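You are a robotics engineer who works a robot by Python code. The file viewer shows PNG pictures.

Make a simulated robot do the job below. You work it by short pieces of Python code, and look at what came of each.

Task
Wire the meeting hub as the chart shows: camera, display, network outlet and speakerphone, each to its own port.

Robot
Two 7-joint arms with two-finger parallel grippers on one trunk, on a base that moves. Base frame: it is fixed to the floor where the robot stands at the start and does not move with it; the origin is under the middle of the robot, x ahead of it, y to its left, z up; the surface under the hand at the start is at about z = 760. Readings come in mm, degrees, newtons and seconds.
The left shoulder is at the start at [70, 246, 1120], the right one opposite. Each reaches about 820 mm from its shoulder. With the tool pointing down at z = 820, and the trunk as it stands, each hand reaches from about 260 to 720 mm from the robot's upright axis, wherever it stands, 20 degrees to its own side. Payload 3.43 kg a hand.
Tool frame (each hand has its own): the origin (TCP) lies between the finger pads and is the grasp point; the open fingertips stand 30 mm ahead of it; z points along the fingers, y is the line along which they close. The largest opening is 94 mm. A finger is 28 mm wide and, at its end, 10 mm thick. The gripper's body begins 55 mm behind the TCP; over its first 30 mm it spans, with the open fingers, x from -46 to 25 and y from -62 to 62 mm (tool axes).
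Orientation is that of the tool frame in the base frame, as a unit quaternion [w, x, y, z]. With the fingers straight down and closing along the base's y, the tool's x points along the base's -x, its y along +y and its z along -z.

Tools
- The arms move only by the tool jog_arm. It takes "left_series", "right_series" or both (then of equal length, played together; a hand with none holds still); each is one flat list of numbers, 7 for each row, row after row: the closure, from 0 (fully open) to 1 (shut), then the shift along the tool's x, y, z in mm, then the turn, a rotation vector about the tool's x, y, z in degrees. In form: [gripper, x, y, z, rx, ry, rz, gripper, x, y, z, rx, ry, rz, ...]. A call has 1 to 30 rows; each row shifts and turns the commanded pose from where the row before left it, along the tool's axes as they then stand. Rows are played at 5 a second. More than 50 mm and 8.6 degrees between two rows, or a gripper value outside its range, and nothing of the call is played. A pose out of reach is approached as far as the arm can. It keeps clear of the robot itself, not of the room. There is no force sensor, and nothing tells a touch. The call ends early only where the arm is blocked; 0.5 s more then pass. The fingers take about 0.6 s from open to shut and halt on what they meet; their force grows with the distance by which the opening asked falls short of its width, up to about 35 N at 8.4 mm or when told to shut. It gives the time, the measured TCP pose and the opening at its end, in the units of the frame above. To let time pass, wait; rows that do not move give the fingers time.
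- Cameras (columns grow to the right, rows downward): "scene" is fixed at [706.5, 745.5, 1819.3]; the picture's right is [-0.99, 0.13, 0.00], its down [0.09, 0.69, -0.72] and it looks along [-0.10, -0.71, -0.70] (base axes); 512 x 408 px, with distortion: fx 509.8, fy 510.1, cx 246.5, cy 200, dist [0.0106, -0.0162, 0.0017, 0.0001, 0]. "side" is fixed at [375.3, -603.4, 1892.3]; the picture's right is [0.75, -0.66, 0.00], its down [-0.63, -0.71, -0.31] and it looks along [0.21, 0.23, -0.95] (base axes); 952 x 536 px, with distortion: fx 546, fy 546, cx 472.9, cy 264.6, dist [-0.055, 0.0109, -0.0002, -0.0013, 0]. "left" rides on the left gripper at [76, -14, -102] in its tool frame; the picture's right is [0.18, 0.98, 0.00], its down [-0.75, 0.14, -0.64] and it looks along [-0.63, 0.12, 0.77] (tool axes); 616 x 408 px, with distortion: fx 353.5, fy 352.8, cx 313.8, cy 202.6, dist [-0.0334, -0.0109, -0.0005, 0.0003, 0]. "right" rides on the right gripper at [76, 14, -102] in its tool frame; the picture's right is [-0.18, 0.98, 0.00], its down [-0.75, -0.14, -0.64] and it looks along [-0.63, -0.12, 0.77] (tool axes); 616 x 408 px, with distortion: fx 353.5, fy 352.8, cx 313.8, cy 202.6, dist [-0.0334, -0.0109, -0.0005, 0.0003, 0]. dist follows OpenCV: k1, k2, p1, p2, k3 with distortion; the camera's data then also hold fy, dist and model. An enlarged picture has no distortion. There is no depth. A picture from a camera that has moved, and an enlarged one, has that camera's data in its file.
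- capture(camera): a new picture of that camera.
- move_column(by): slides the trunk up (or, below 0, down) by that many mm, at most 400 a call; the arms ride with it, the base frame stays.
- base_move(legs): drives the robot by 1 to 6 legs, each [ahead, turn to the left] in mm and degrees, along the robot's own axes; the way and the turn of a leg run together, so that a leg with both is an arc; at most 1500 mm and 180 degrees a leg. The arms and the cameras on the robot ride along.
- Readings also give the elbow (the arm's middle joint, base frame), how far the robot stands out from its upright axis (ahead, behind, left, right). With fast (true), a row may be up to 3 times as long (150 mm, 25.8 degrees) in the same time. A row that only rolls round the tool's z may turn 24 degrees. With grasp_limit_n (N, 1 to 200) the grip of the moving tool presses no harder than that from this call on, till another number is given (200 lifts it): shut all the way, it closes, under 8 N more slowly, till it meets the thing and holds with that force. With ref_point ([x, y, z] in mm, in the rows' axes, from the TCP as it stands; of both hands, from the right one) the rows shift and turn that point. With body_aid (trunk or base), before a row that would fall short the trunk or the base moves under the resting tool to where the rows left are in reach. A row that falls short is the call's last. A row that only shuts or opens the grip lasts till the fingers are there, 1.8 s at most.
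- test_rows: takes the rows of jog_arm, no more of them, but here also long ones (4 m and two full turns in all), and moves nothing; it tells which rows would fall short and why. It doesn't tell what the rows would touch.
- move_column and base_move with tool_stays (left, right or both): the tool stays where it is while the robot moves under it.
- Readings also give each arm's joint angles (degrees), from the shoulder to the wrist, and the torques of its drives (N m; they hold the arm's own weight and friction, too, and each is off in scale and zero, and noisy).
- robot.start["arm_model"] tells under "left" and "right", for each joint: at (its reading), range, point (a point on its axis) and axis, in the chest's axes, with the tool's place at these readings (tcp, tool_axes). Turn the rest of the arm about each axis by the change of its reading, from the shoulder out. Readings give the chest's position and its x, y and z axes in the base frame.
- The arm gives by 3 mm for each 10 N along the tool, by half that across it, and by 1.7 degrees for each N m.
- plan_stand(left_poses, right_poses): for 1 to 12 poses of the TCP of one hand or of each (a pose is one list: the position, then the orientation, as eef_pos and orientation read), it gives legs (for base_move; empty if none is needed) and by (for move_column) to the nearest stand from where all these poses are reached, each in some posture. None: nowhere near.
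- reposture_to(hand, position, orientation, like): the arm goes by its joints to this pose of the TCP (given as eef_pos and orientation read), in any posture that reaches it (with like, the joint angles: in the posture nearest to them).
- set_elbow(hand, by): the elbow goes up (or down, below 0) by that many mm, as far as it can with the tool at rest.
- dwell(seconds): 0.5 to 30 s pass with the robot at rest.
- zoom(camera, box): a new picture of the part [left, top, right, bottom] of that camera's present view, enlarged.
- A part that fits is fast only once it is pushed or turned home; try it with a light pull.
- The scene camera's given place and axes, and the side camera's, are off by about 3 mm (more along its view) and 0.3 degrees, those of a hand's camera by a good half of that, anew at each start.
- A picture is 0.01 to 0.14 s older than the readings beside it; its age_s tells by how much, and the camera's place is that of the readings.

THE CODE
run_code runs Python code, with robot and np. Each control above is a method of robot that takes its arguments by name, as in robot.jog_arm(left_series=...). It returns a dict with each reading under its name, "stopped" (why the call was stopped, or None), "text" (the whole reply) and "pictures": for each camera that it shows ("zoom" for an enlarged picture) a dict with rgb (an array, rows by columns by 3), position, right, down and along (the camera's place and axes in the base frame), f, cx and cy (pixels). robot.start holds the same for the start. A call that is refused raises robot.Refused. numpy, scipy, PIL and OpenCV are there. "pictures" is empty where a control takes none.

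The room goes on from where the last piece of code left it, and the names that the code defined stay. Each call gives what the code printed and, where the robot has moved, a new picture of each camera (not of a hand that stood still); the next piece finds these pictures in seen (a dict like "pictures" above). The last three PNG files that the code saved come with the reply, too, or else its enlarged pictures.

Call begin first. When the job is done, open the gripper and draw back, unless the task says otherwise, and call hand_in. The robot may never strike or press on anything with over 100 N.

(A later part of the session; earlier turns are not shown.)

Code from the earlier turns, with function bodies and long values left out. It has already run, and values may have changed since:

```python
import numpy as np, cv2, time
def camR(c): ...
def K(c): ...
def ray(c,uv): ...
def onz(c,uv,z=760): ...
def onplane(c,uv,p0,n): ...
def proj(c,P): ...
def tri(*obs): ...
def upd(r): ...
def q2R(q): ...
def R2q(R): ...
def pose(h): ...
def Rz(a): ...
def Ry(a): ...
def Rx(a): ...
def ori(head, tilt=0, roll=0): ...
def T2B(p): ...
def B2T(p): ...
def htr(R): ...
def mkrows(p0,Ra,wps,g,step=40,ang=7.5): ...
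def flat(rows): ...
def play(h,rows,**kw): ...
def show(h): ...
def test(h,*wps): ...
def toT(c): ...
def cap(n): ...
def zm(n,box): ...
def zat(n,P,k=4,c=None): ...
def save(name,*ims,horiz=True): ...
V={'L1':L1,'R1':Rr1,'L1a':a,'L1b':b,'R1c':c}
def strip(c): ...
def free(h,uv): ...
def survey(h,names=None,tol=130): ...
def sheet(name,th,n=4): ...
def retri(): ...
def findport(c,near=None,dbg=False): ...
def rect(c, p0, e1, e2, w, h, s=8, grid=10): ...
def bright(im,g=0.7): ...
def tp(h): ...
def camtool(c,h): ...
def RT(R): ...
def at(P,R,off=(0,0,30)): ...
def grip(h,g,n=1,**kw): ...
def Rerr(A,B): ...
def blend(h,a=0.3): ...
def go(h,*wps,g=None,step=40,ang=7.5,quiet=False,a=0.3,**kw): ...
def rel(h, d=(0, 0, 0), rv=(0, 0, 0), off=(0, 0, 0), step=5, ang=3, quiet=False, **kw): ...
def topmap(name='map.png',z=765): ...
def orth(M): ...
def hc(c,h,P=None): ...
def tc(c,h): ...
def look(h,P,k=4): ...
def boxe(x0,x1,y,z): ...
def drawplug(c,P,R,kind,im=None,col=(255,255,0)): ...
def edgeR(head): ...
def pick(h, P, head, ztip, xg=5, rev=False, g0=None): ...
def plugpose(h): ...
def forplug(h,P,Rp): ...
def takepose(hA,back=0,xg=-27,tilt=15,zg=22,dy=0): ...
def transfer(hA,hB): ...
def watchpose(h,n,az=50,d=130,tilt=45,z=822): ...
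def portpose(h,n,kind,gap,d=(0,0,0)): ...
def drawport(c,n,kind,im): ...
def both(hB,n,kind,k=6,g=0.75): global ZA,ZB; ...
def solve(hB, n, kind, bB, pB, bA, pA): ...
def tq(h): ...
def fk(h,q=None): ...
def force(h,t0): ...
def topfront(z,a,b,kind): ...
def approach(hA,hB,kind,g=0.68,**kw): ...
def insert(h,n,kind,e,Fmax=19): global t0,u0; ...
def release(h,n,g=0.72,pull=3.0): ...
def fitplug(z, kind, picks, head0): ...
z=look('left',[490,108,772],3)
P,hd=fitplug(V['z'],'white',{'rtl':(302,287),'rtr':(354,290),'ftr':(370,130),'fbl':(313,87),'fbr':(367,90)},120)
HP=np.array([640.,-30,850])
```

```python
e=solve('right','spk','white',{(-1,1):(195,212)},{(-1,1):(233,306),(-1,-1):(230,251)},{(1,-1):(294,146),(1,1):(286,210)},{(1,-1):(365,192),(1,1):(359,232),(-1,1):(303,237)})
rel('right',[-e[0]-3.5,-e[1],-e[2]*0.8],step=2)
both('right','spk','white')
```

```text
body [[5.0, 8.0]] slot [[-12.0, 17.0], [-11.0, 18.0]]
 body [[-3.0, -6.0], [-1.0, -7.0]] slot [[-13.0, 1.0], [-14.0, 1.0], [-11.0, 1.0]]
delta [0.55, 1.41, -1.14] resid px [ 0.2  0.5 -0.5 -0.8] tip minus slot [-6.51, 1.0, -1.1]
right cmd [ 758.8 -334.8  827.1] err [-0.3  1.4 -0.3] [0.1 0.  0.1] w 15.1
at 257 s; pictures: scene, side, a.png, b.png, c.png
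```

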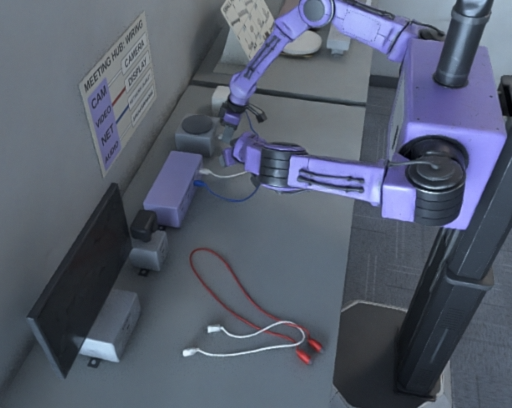

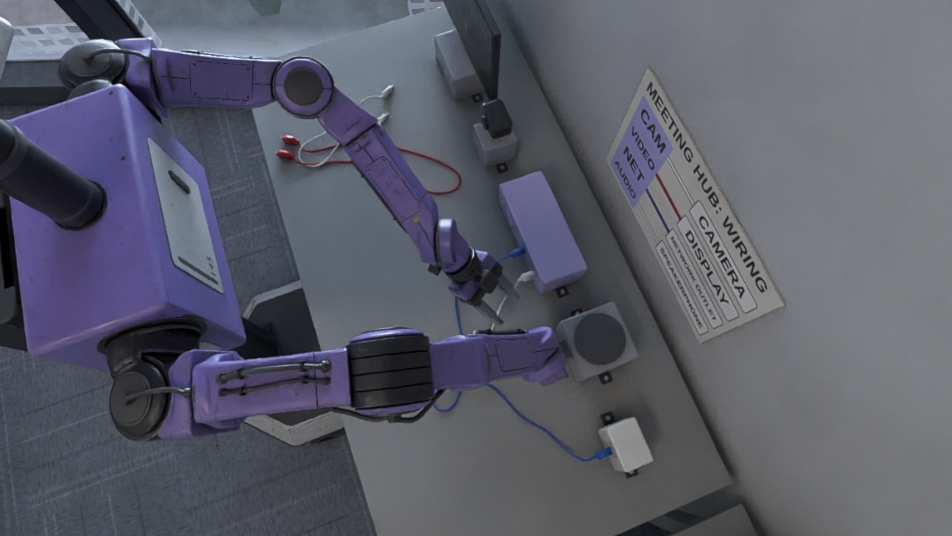

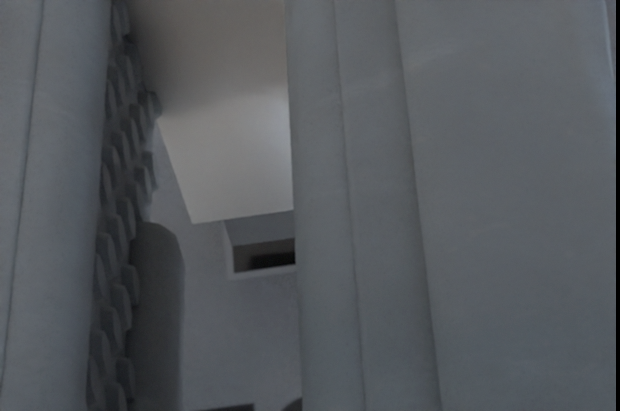

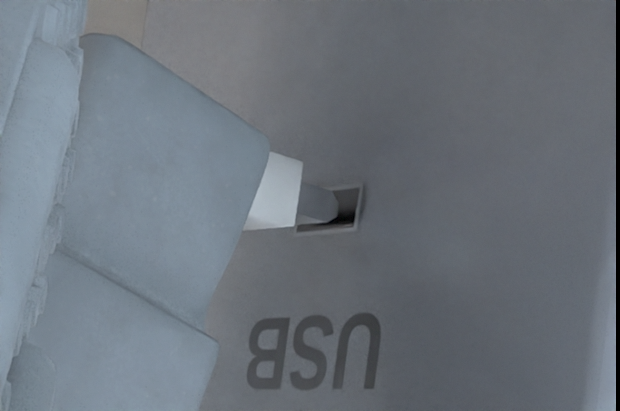

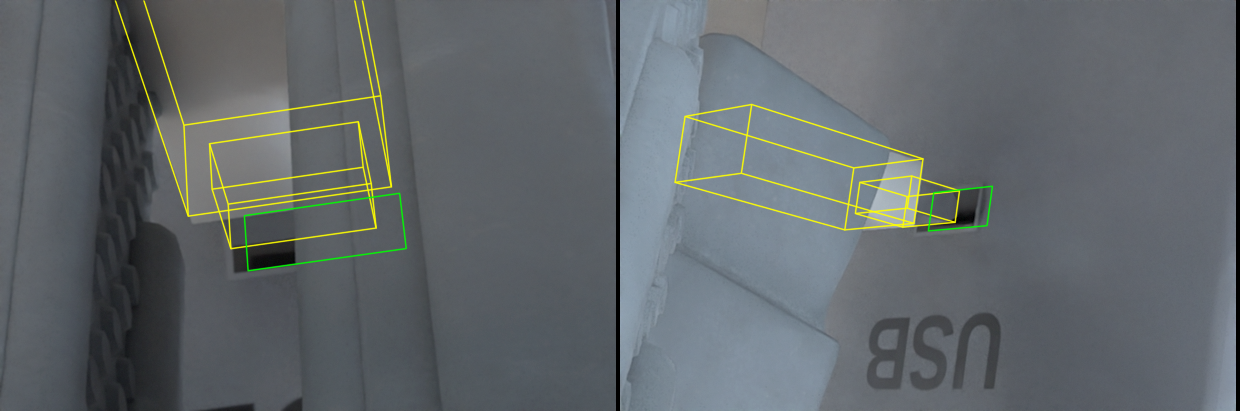

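```python
e=solve('right','spk','white',{(-1,1):(192,224)},{(-1,1):(234,272)},{(1,-1):(303,162),(1,1):(295,226)},{(1,-1):(359,187),(1,1):(353,227),(-1,1):(297,232)})
e[1]-=0.2
insert('right','spk','white',e)
```

```text
body [[4.0, 8.0]] slot [[-14.0, 2.0]]
 body [[0.0, 4.0], [2.0, 3.0]] slot [[-13.0, 1.0], [-13.0, 2.0], [-11.0, 2.0]]
delta [1.36, 1.3, -0.07] resid px [ 0.1  0.3 -0.3 -0.6] tip minus slot [-2.69, -0.11, 0.85]
cmd depth -0.2  read -0.6  fk -0.1 F [-0.8  0.7  0.9]
cmd depth 1.8  read 0.9  fk 2.0 F [0.6 1.3 0.4]
cmd depth 3.8  read 2.8  fk 3.0 F [3.4 0.  0.9]
cmd depth 5.8  read 3.4  fk 3.0 F [ 5.3 -0.1  0.8]
cmd depth 7.8  read 3.7  fk 5.4 F [ 6.6  0.  -0.8]
cmd depth 9.8  read 5.5  fk 5.2 F [ 9.1  0.4 -0.7]
cmd depth 11.8  read 8.9  fk 9.0 F [ 7.3 -0.4 -0.4]
cmd depth 13.8  read 9.0  fk 9.6 F [ 8.8  0.3 -0.1]
cmd depth 15.8  read 9.1  fk 9.9 F [12.  -0.9 -0. ]
cmd depth 17.8  read 9.2  fk 10.0 F [15.3 -0.1 -0.6]
cmd depth 19.8  read 9.3  fk 8.7 F [19.  -0.7 -0.6]
at 265 s; pictures: scene, right, side, a.png
```

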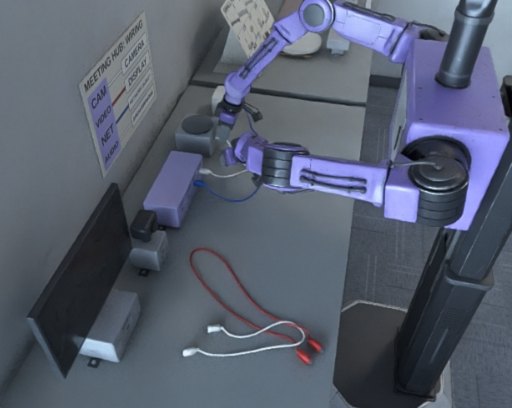

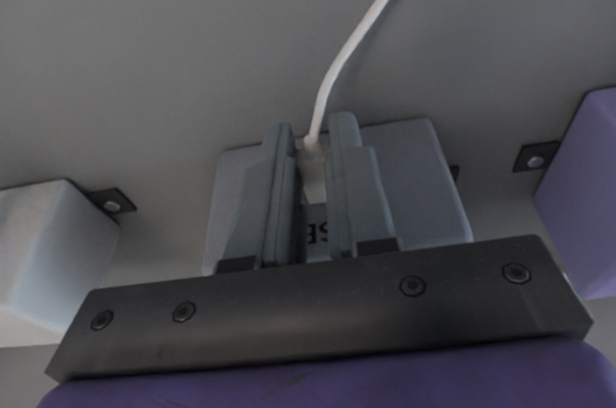

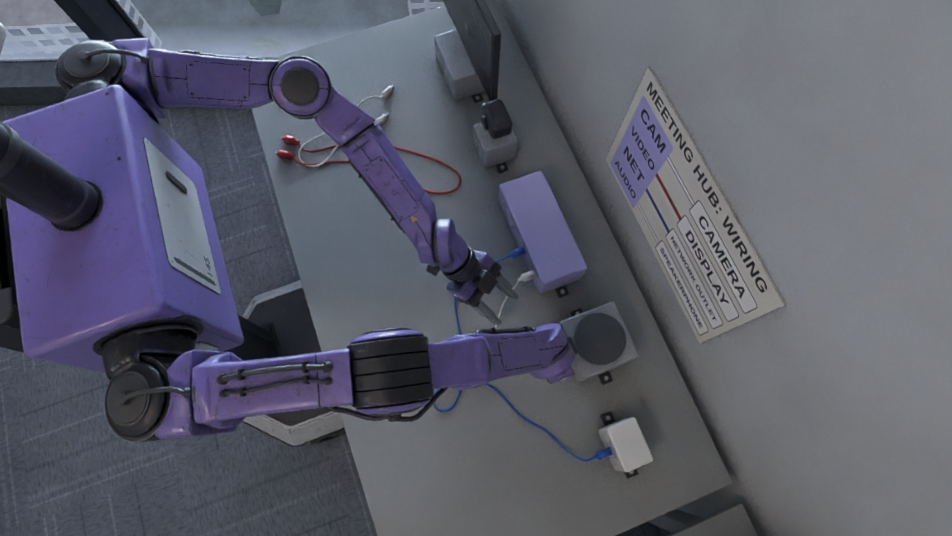

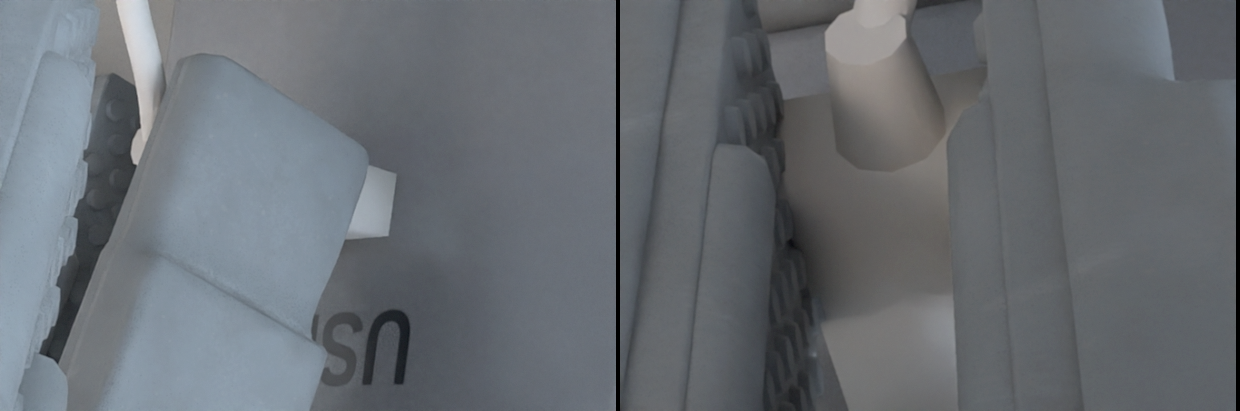

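```python
release('right','spk')
go('right',([700,-350,920],ori(0,15)),([560,-450,950],ori(0,10)),quiet=True)
go('left',([640,-100,910],ori(-55,35)),([600,200,930],ori(-20,10)),([560,500,950],ori(0,0)),g=0.72)
topmap()
```

```text
eased: moved -0.4 F [3.6 0.2 1.2]
pulled: moved -0.6 F [-4.9  0.5  1.8]
right cmd [ 761.  -334.6  865.1] err [ 1.7 -0.4 -2. ] [ 0.2 -0.1 -0.4] w 26.6
left T [558.7 499.3 950.5] htr [-0.1  0.2  0. ] w 26.8 q [ 145.3  101.5   28.6  107.   -68.4 -104.2   43.8] elb [ 225.7  536.8 1166.5]
   err [-1.3 -0.7  0.5] [ 0.  -0.2 -0.1]
at 278 s; pictures: scene, right, left, side, a.png, map.png
```

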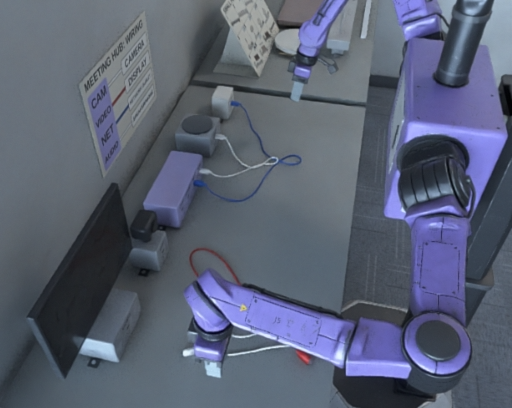

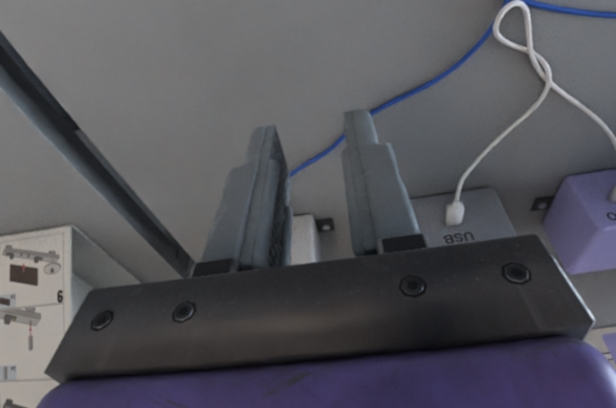

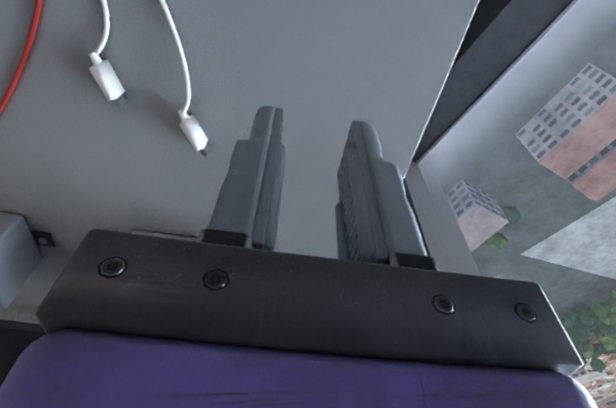

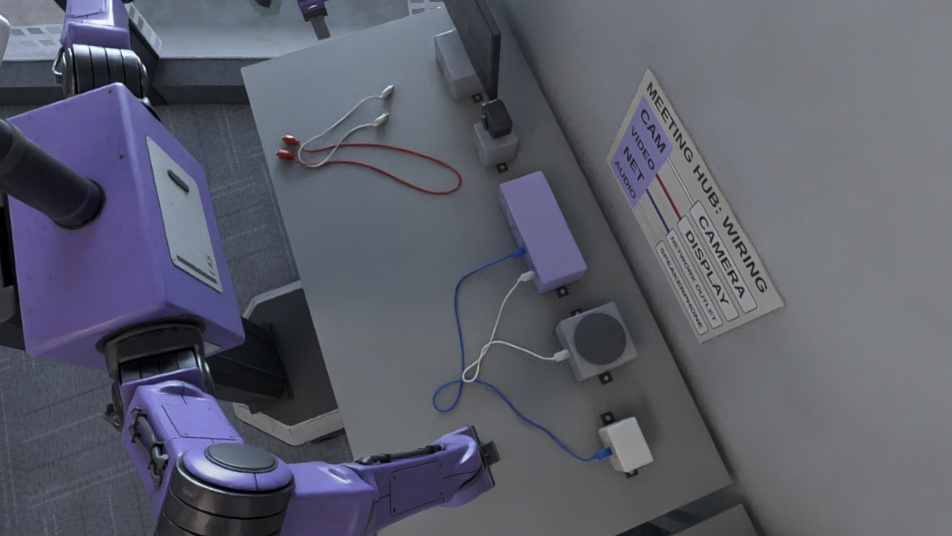

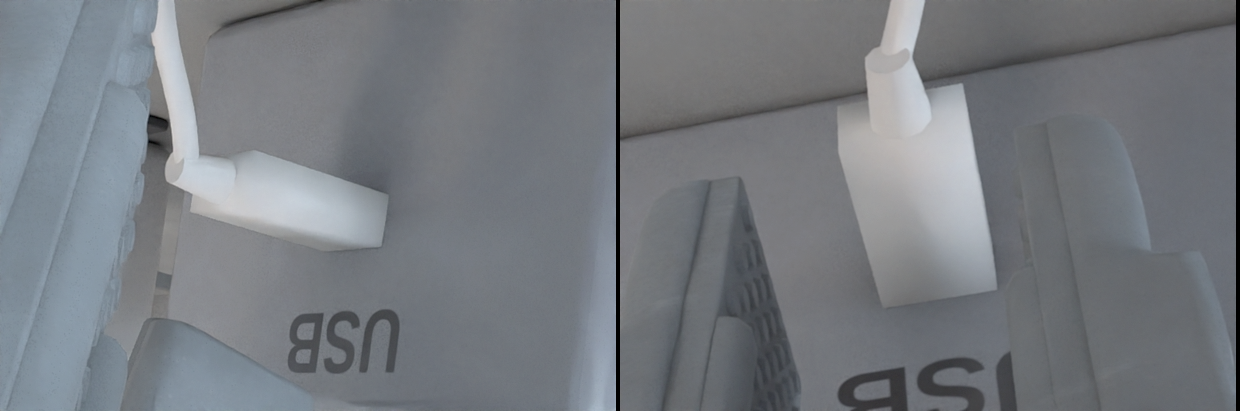

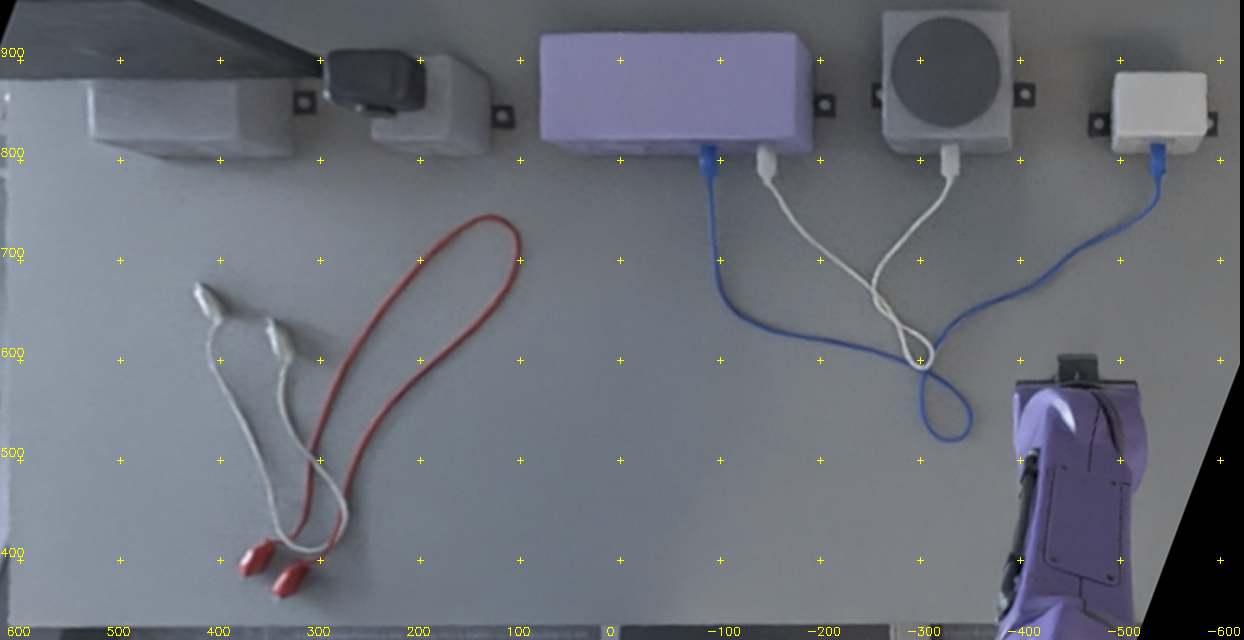

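```python
go('left',at([630,342,850],ori(19)),at([630,342,797],ori(19)))
z=look('left',[620,338,772],3); V['z']=z
save('b.png',bright(z,0.9))
```

```text
left T [629.9 342.2 828.1] htr [19.3  0.  -0.1] w 26.8 q [109.4  48.6  28.2  97.3 -66.2 -49.6  68.7] elb [ 428.6  454.9 1259.2]
   err [-0.1  0.2  1.1] [-0.1 -0.   0.3]
at 280 s; pictures: scene, left, side, b.png
```

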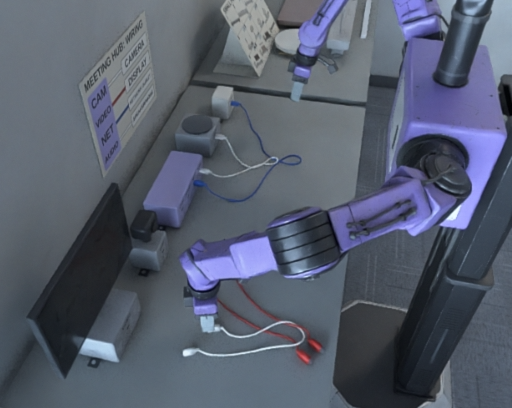

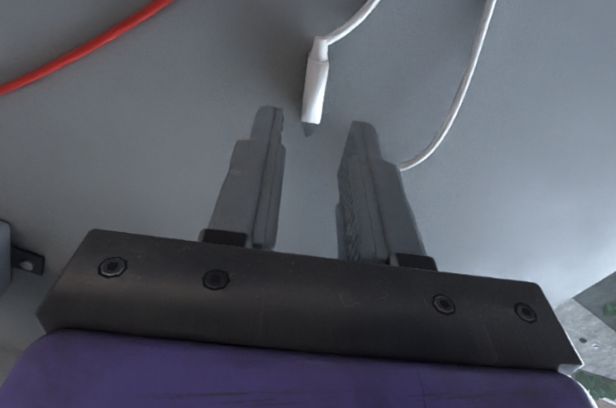

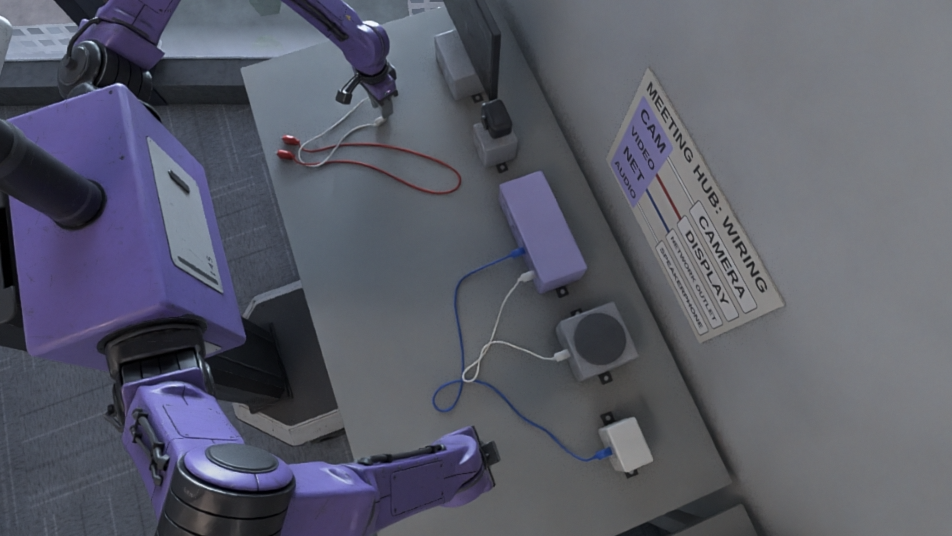

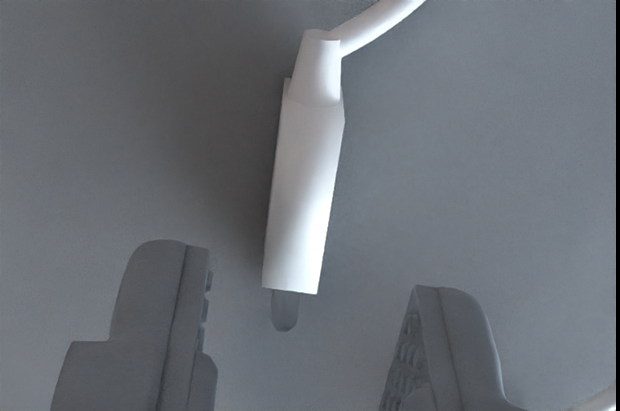

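```python
P,hd=fitplug(V['z'],'white',{'ftr':(262,287),'ftl':(317,294),'rtl':(345,121),'rbr':(285,78)},20)
pick('left',P,hd,764)
HP=np.array([640.,20,850])
go('left',forplug('left',[640,250,850],edgeR(10)),forplug('left',HP,Rx(-135)),step=25)
go('right',([600,-200,930],ori(0,15,30)),quiet=True)
approach('left','right','white')
```

```text
plug [632.  341.5 768. ] 21.9 res [-0.5  1.6  0.2  1.6  0.6 -1.1 -0.3 -1.5]
left T [637.  344.4 792.9] htr [22.  -0.1  0. ] w 26.8 q [102.9  44.9  29.1  91.3 -65.1 -45.2  68.4] elb [ 442.   444.9 1237.4]
   err [ 0.3  1.1 -1.1] [-0.   0.1  0.1]
width 7.8 in hand [ 5.2 -0.3 25.7]
left cmd [636.8 343.7 838.7] err [-0.3 -0.2 -1.4] [0.1 0.1 0.1] w 7.8
left T [646.2  38.8 866.9] htr [  0.4  -0.2 -45. ] w 7.8 q [ 80.1  38.3  67.1  92.7 -43.6 -34.7  32. ] elb [ 467.9  406.5 1163.8]
   err [ 1.   0.4 -1.1] [0.  0.1 0.2]
at 292 s; pictures: scene, right, left, side, b.png, a.png
```

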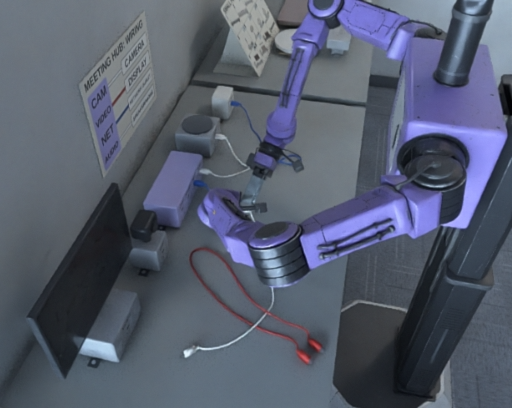

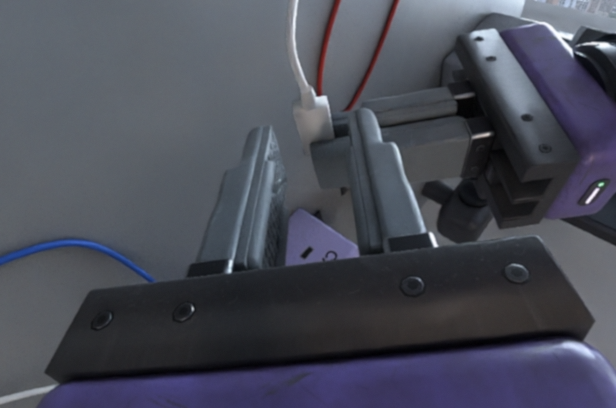

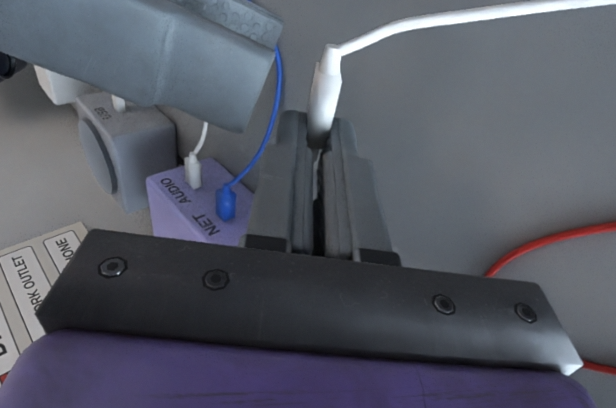

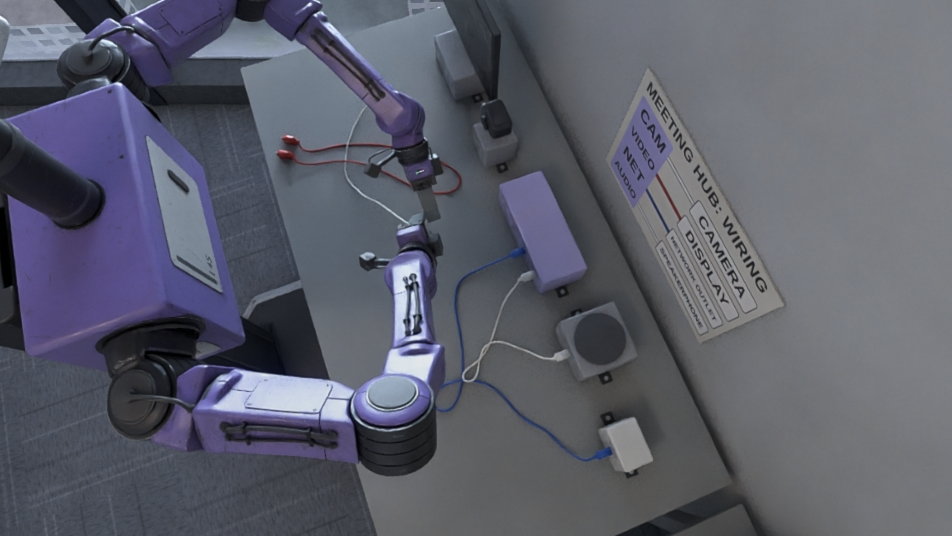

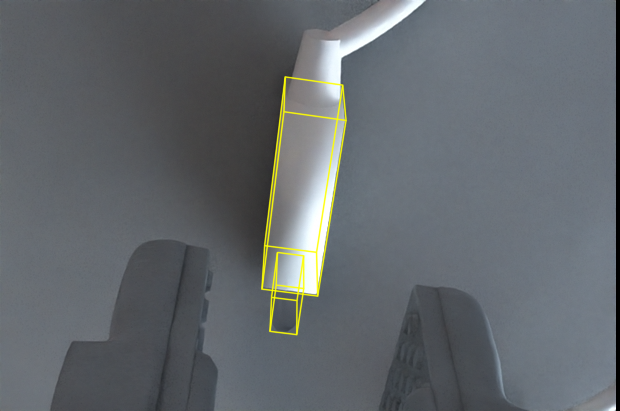

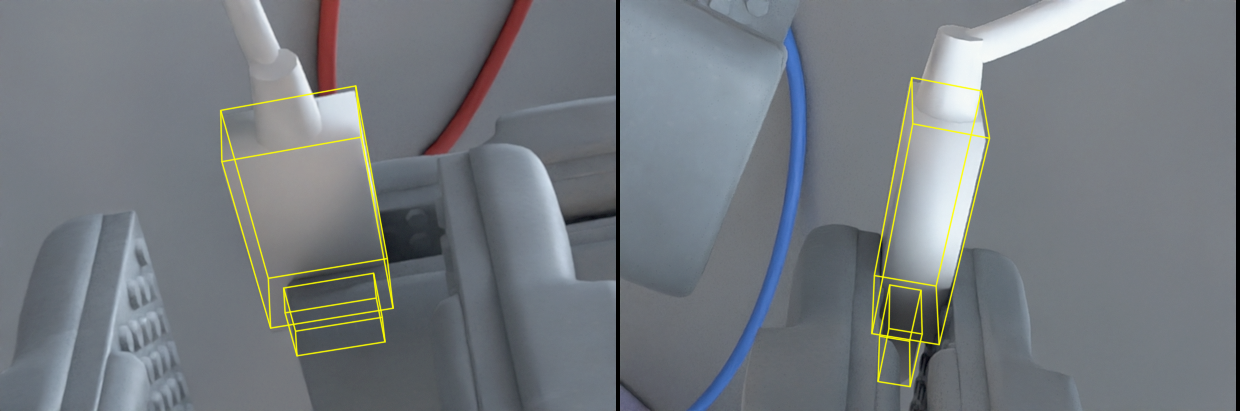

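```python
go('right',takepose('left',0,dy=-0.2,xg=-27.7),step=8)
transfer('left','right')
go('left',([640,160,920],ori(-20,15)),g=0.45,quiet=True)
go('right',portpose('right','hCAM','white',100,(0,0,35)),portpose('right','hCAM','white',40,(0,0,5)),step=25)
test('right',portpose('right','hCAM','white',-22))
test('left',watchpose('left','hCAM',az=55,d=200,z=890),watchpose('left','hCAM',az=55,d=145,z=835))
go('left',watchpose('left','hCAM',az=55,d=200,z=890),watchpose('left','hCAM',az=55,d=145,z=835),step=25)
go('right',portpose('right','hCAM','white',20),portpose('right','hCAM','white',7),step=8)
both('right','hCAM','white')
```

```text
right T [608.    5.3 863. ] htr [ 0.  15.  45.1] w 29.9 q [ 97.1  26.5  42.2 108.3 -14.4  11.5  -5.6] elb [ 499.1 -355.8 1227.4]
   err [ 1.   0.4 -1.6] [ 0.1 -0.  -0.1]
B width 15.1
left cmd [651.5  70.3 899.5] err [-1.2 -0.5 -0.3] [-0.   0.2 -0.1] w 27.2
B width 15.1 [-26.6   0.   28.7]
right T [721.1  11.4 830.3] htr [-0.1 14.8 -0.2] w 15.1 q [  96.2   -5.6   40.2   68.1   89.3   48.7 -120.3] elb [ 516.2 -194.8 1226.5]
   err [-1.8  0.8 -0.5] [-0.2  0.3 -0.1]
every row is in reach
every row is in reach
left T [720.3 129.8 834.3] htr [-55.1  44.8   0.1] w 51.8 q [ 84.8  41.2  53.9  89.7 -69.9  -7.3 -23.8] elb [ 459.2  421.  1185.2]
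   err [-1.   0.4 -0.7] [ 0.2 -0.  -0.1]
right T [757.3  11.  826. ] htr [-0.  15.1 -0.1] w 15.1 q [  90.6   -7.4   41.2   55.7   92.6   50.9 -130.4] elb [ 516.2 -188.7 1200.4]
   err [1.4 0.4 0.2] [-0.1 -0.1 -0. ]
at 307 s; pictures: scene, right, left, side, a.png, b.png, c.png
```

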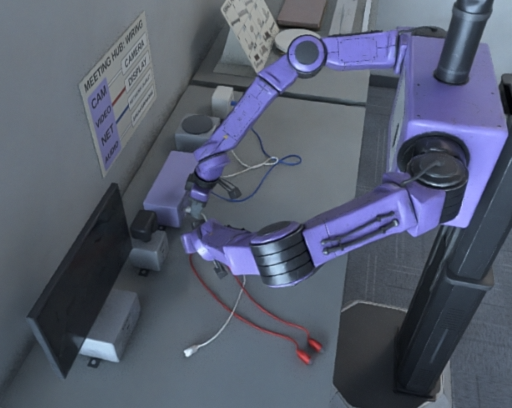

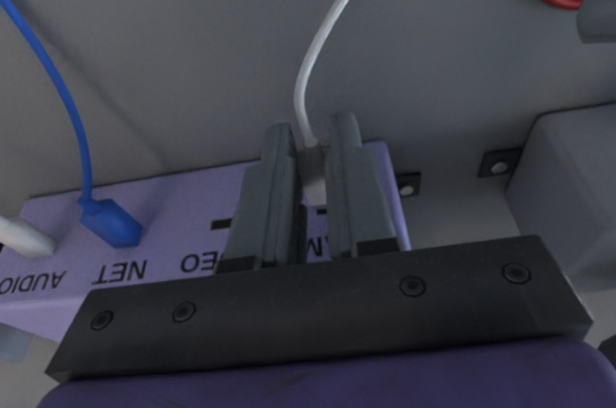

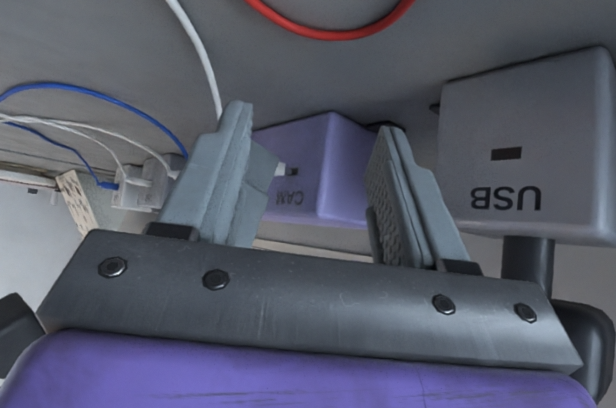

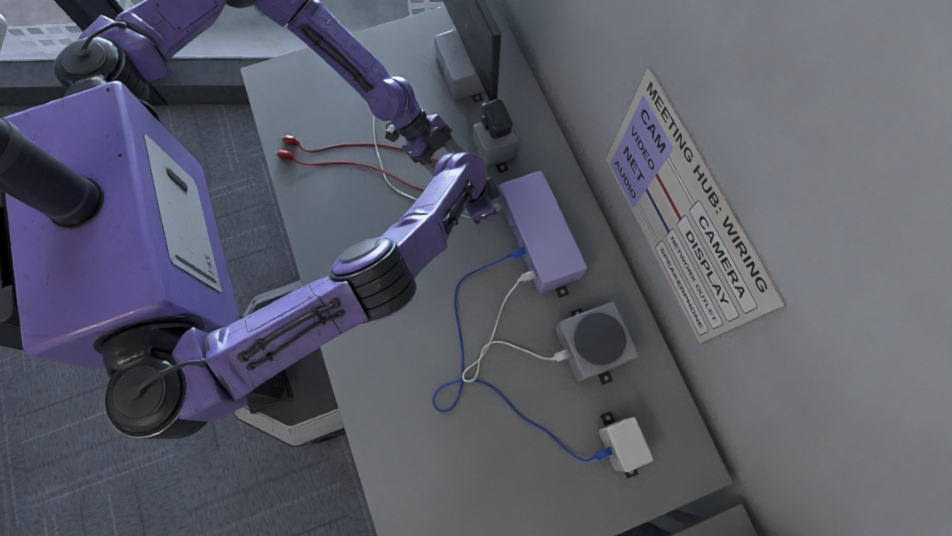

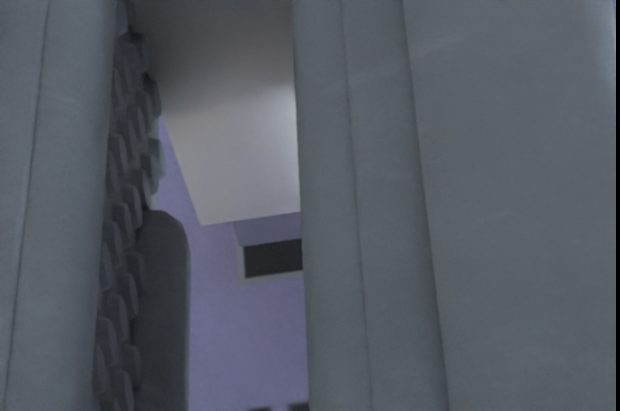

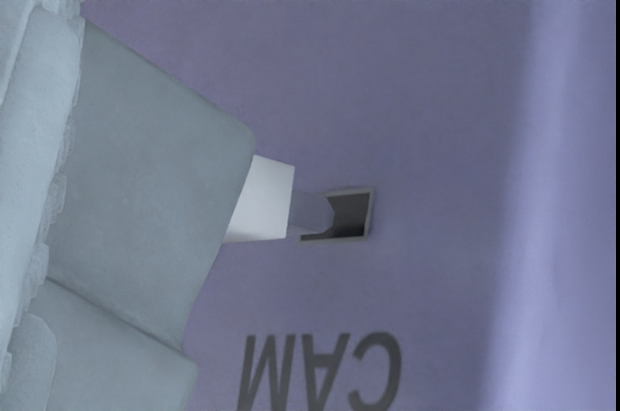

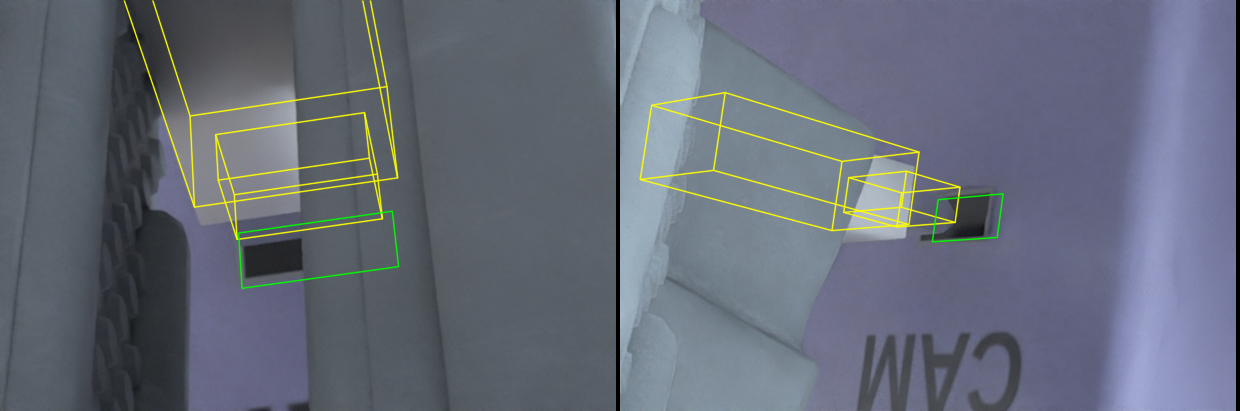

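```python
e=solve('right','hCAM','white',{(-1,1):(201,225)},{(-1,1):(245,278)},{(1,-1):(295,167),(1,1):(286,238)},{(1,-1):(370,192),(1,1):(364,235),(-1,1):(300,241)})
rel('right',[-e[0]-3.5,-e[1],-e[2]*0.8],step=2)
both('right','hCAM','white')
```

```text
body [[7.0, 18.0]] slot [[3.0, -10.0]]
 body [[-4.0, 15.0], [-2.0, 14.0]] slot [[-13.0, -1.0], [-13.0, -2.0], [-12.0, -0.0]]
delta [1.85, -0.1, 1.53] resid px [ 0.2  0.4 -0.3 -0.5] tip minus slot [-4.72, 0.01, 1.59]
right cmd [757.6  10.7 824.6] err [0.1 1.3 1.4] [-0.1 -0.  -0. ] w 15.1
at 307 s; pictures: scene, side, a.png, b.png, c.png
```

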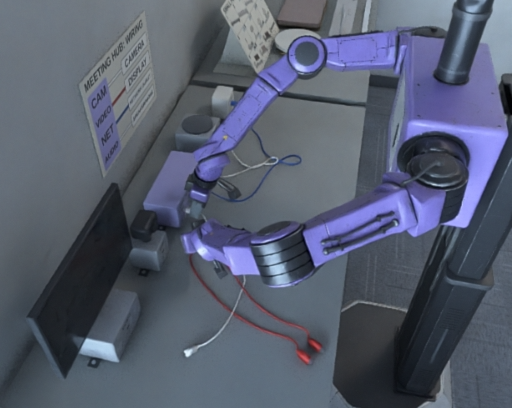

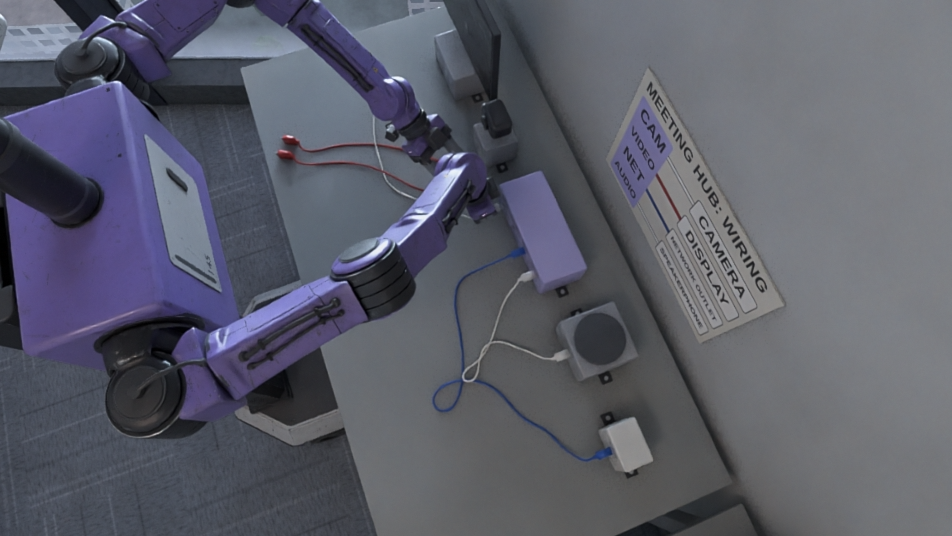

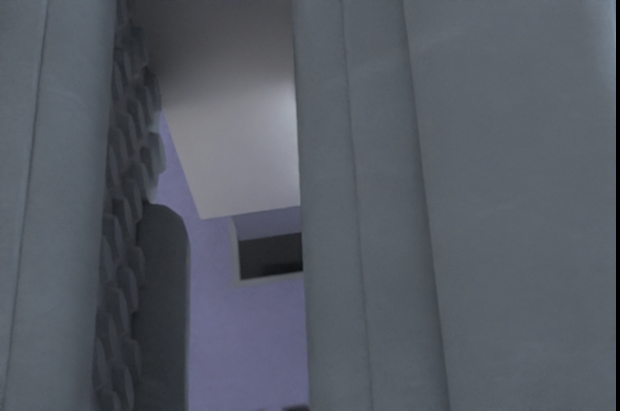

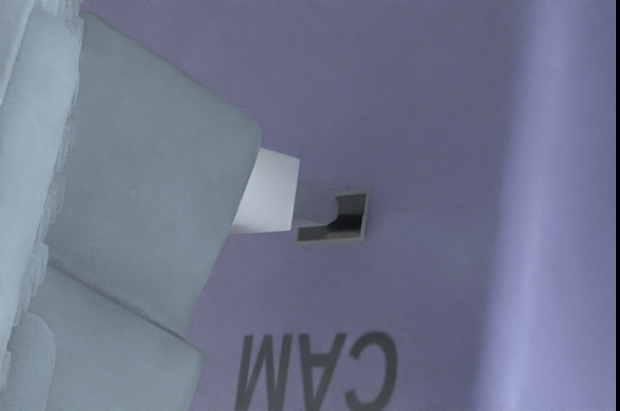

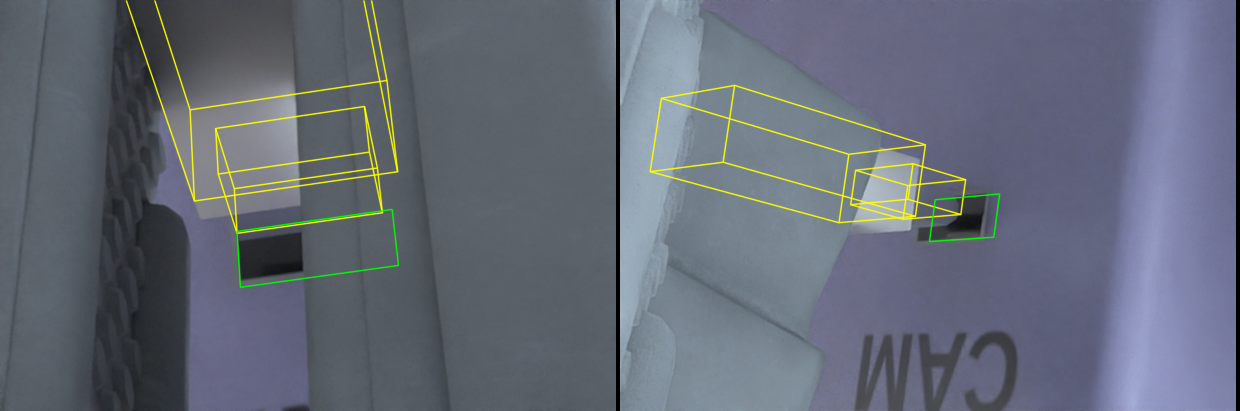

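```python
e=solve('right','hCAM','white',{(-1,1):(201,219)},{(-1,1):(241,280)},{(1,-1):(300,159),(1,1):(291,230)},{(1,-1):(366,193),(1,1):(360,236),(-1,1):(297,241)})
insert('right','hCAM','white',e)
```

```text
body [[7.0, 19.0]] slot [[1.0, -7.0]]
 body [[-5.0, 15.0], [-4.0, 14.0]] slot [[-13.0, -0.0], [-13.0, -1.0], [-12.0, -0.0]]
delta [1.51, 0.15, 1.5] resid px [ 0.1  0.3 -0.3 -0.5] tip minus slot [-3.84, 0.25, 0.29]
cmd depth -1.3  read -0.8  fk -2.4 F [-1.   0.1  1.2]
cmd depth 0.7  read 1.4  fk -0.3 F [0.7 0.1 0.7]
cmd depth 2.7  read 2.3  fk 0.7 F [ 1.9 -0.2  1.5]
cmd depth 4.7  read 3.1  fk 0.6 F [4.4 0.2 1.8]
cmd depth 6.7  read 3.2  fk 3.6 F [ 8.2  1.  -0.6]
cmd depth 8.7  read 3.9  fk 4.2 F [ 9.8  1.8 -1.2]
cmd depth 10.7  read 8.2  fk 7.9 F [6.9 0.3 0.1]
cmd depth 12.7  read 9.4  fk 8.7 F [ 9.2  0.3 -0.1]
cmd depth 14.7  read 9.5  fk 9.8 F [13.7  1.5  0.4]
cmd depth 16.7  read 9.6  fk 9.2 F [17.   1.7  0.3]
cmd depth 18.7  read 9.7  fk 8.7 F [20.8  3.   0.4]
at 316 s; pictures: scene, right, left, side, a.png
```

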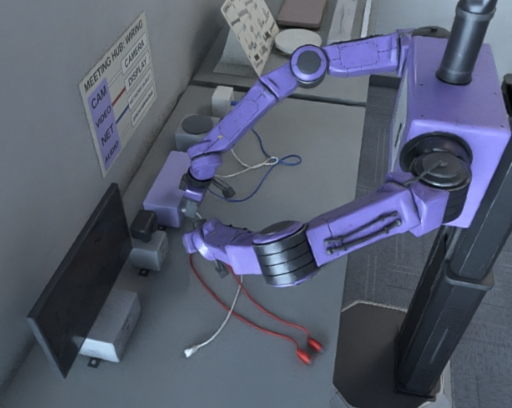

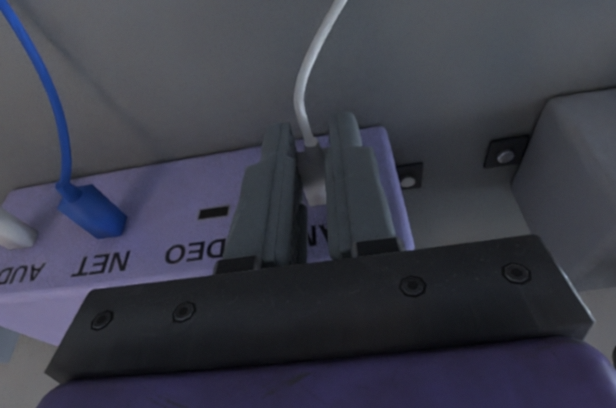

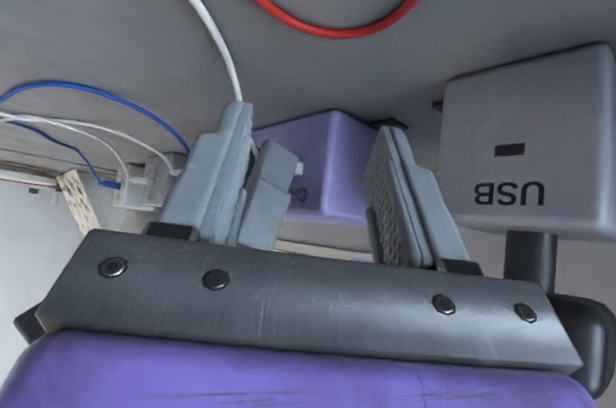

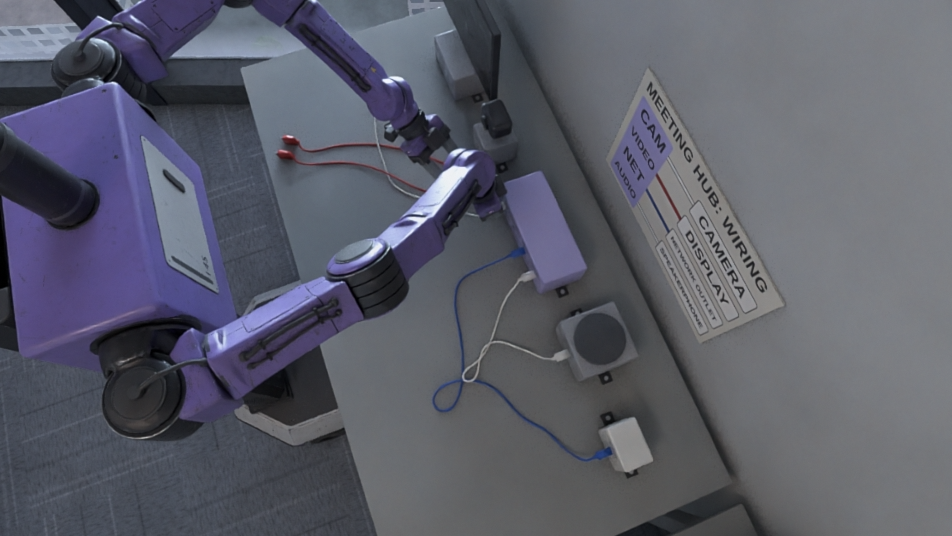

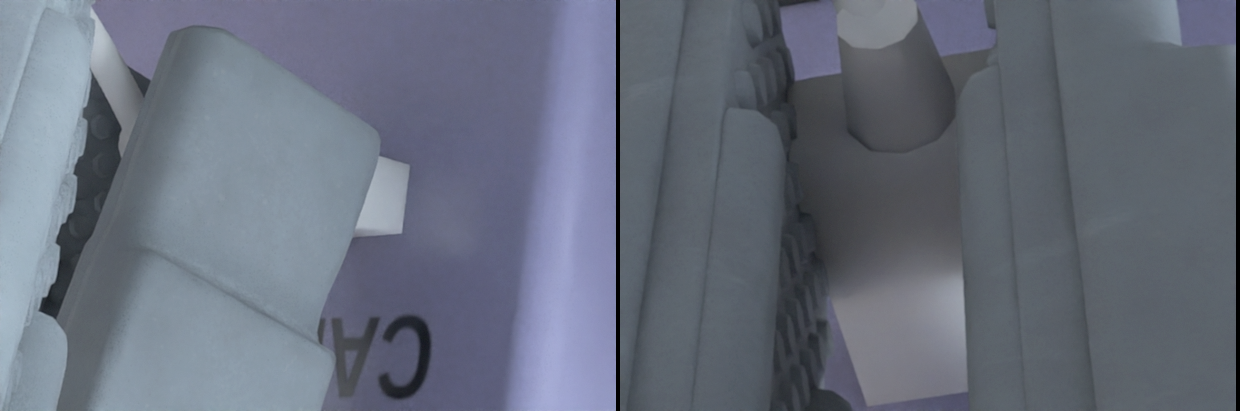

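```python
release('right','hCAM')
go('right',([700,-20,920],ori(0,15)),([600,-200,940],ori(10,10)),quiet=True); show('right')
go('left',([680,200,900],ori(-40,30)),at([662,412,850],ori(30)),at([662,412,797],ori(30)),g=0.72)
z=look('left',[655,408,772],2.5); V['z']=z
save('b.png',bright(z,0.9))
```

```text
eased: moved -0.4 F [6.7 0.4 0.4]
pulled: moved -0.4 F [-1.8 -0.7  0.6]
right cmd [761.3  10.5 863. ] err [ 1.4 -0.3 -0.9] [-0.1 -0.1  0.1] w 26.9
right T [ 599.4 -200.   939.5] htr [ 9.9 10.   0. ] w 26.9 q [ 133.4   33.5   23.7  123.3   83.    42.2 -129.7] elb [ 432.4 -394.7 1368.7]
left T [661.8 412.1 826.3] htr [29.9 -0.  -0.2] w 26.9 q [113.6  28.6   1.2  83.7 -16.  -34.4  34.3] elb [ 473.9  386.9 1293.6]
   err [-0.2  0.1 -0.7] [-0.2 -0.1 -0.1]
at 328 s; pictures: scene, right, left, side, a.png, b.png
```

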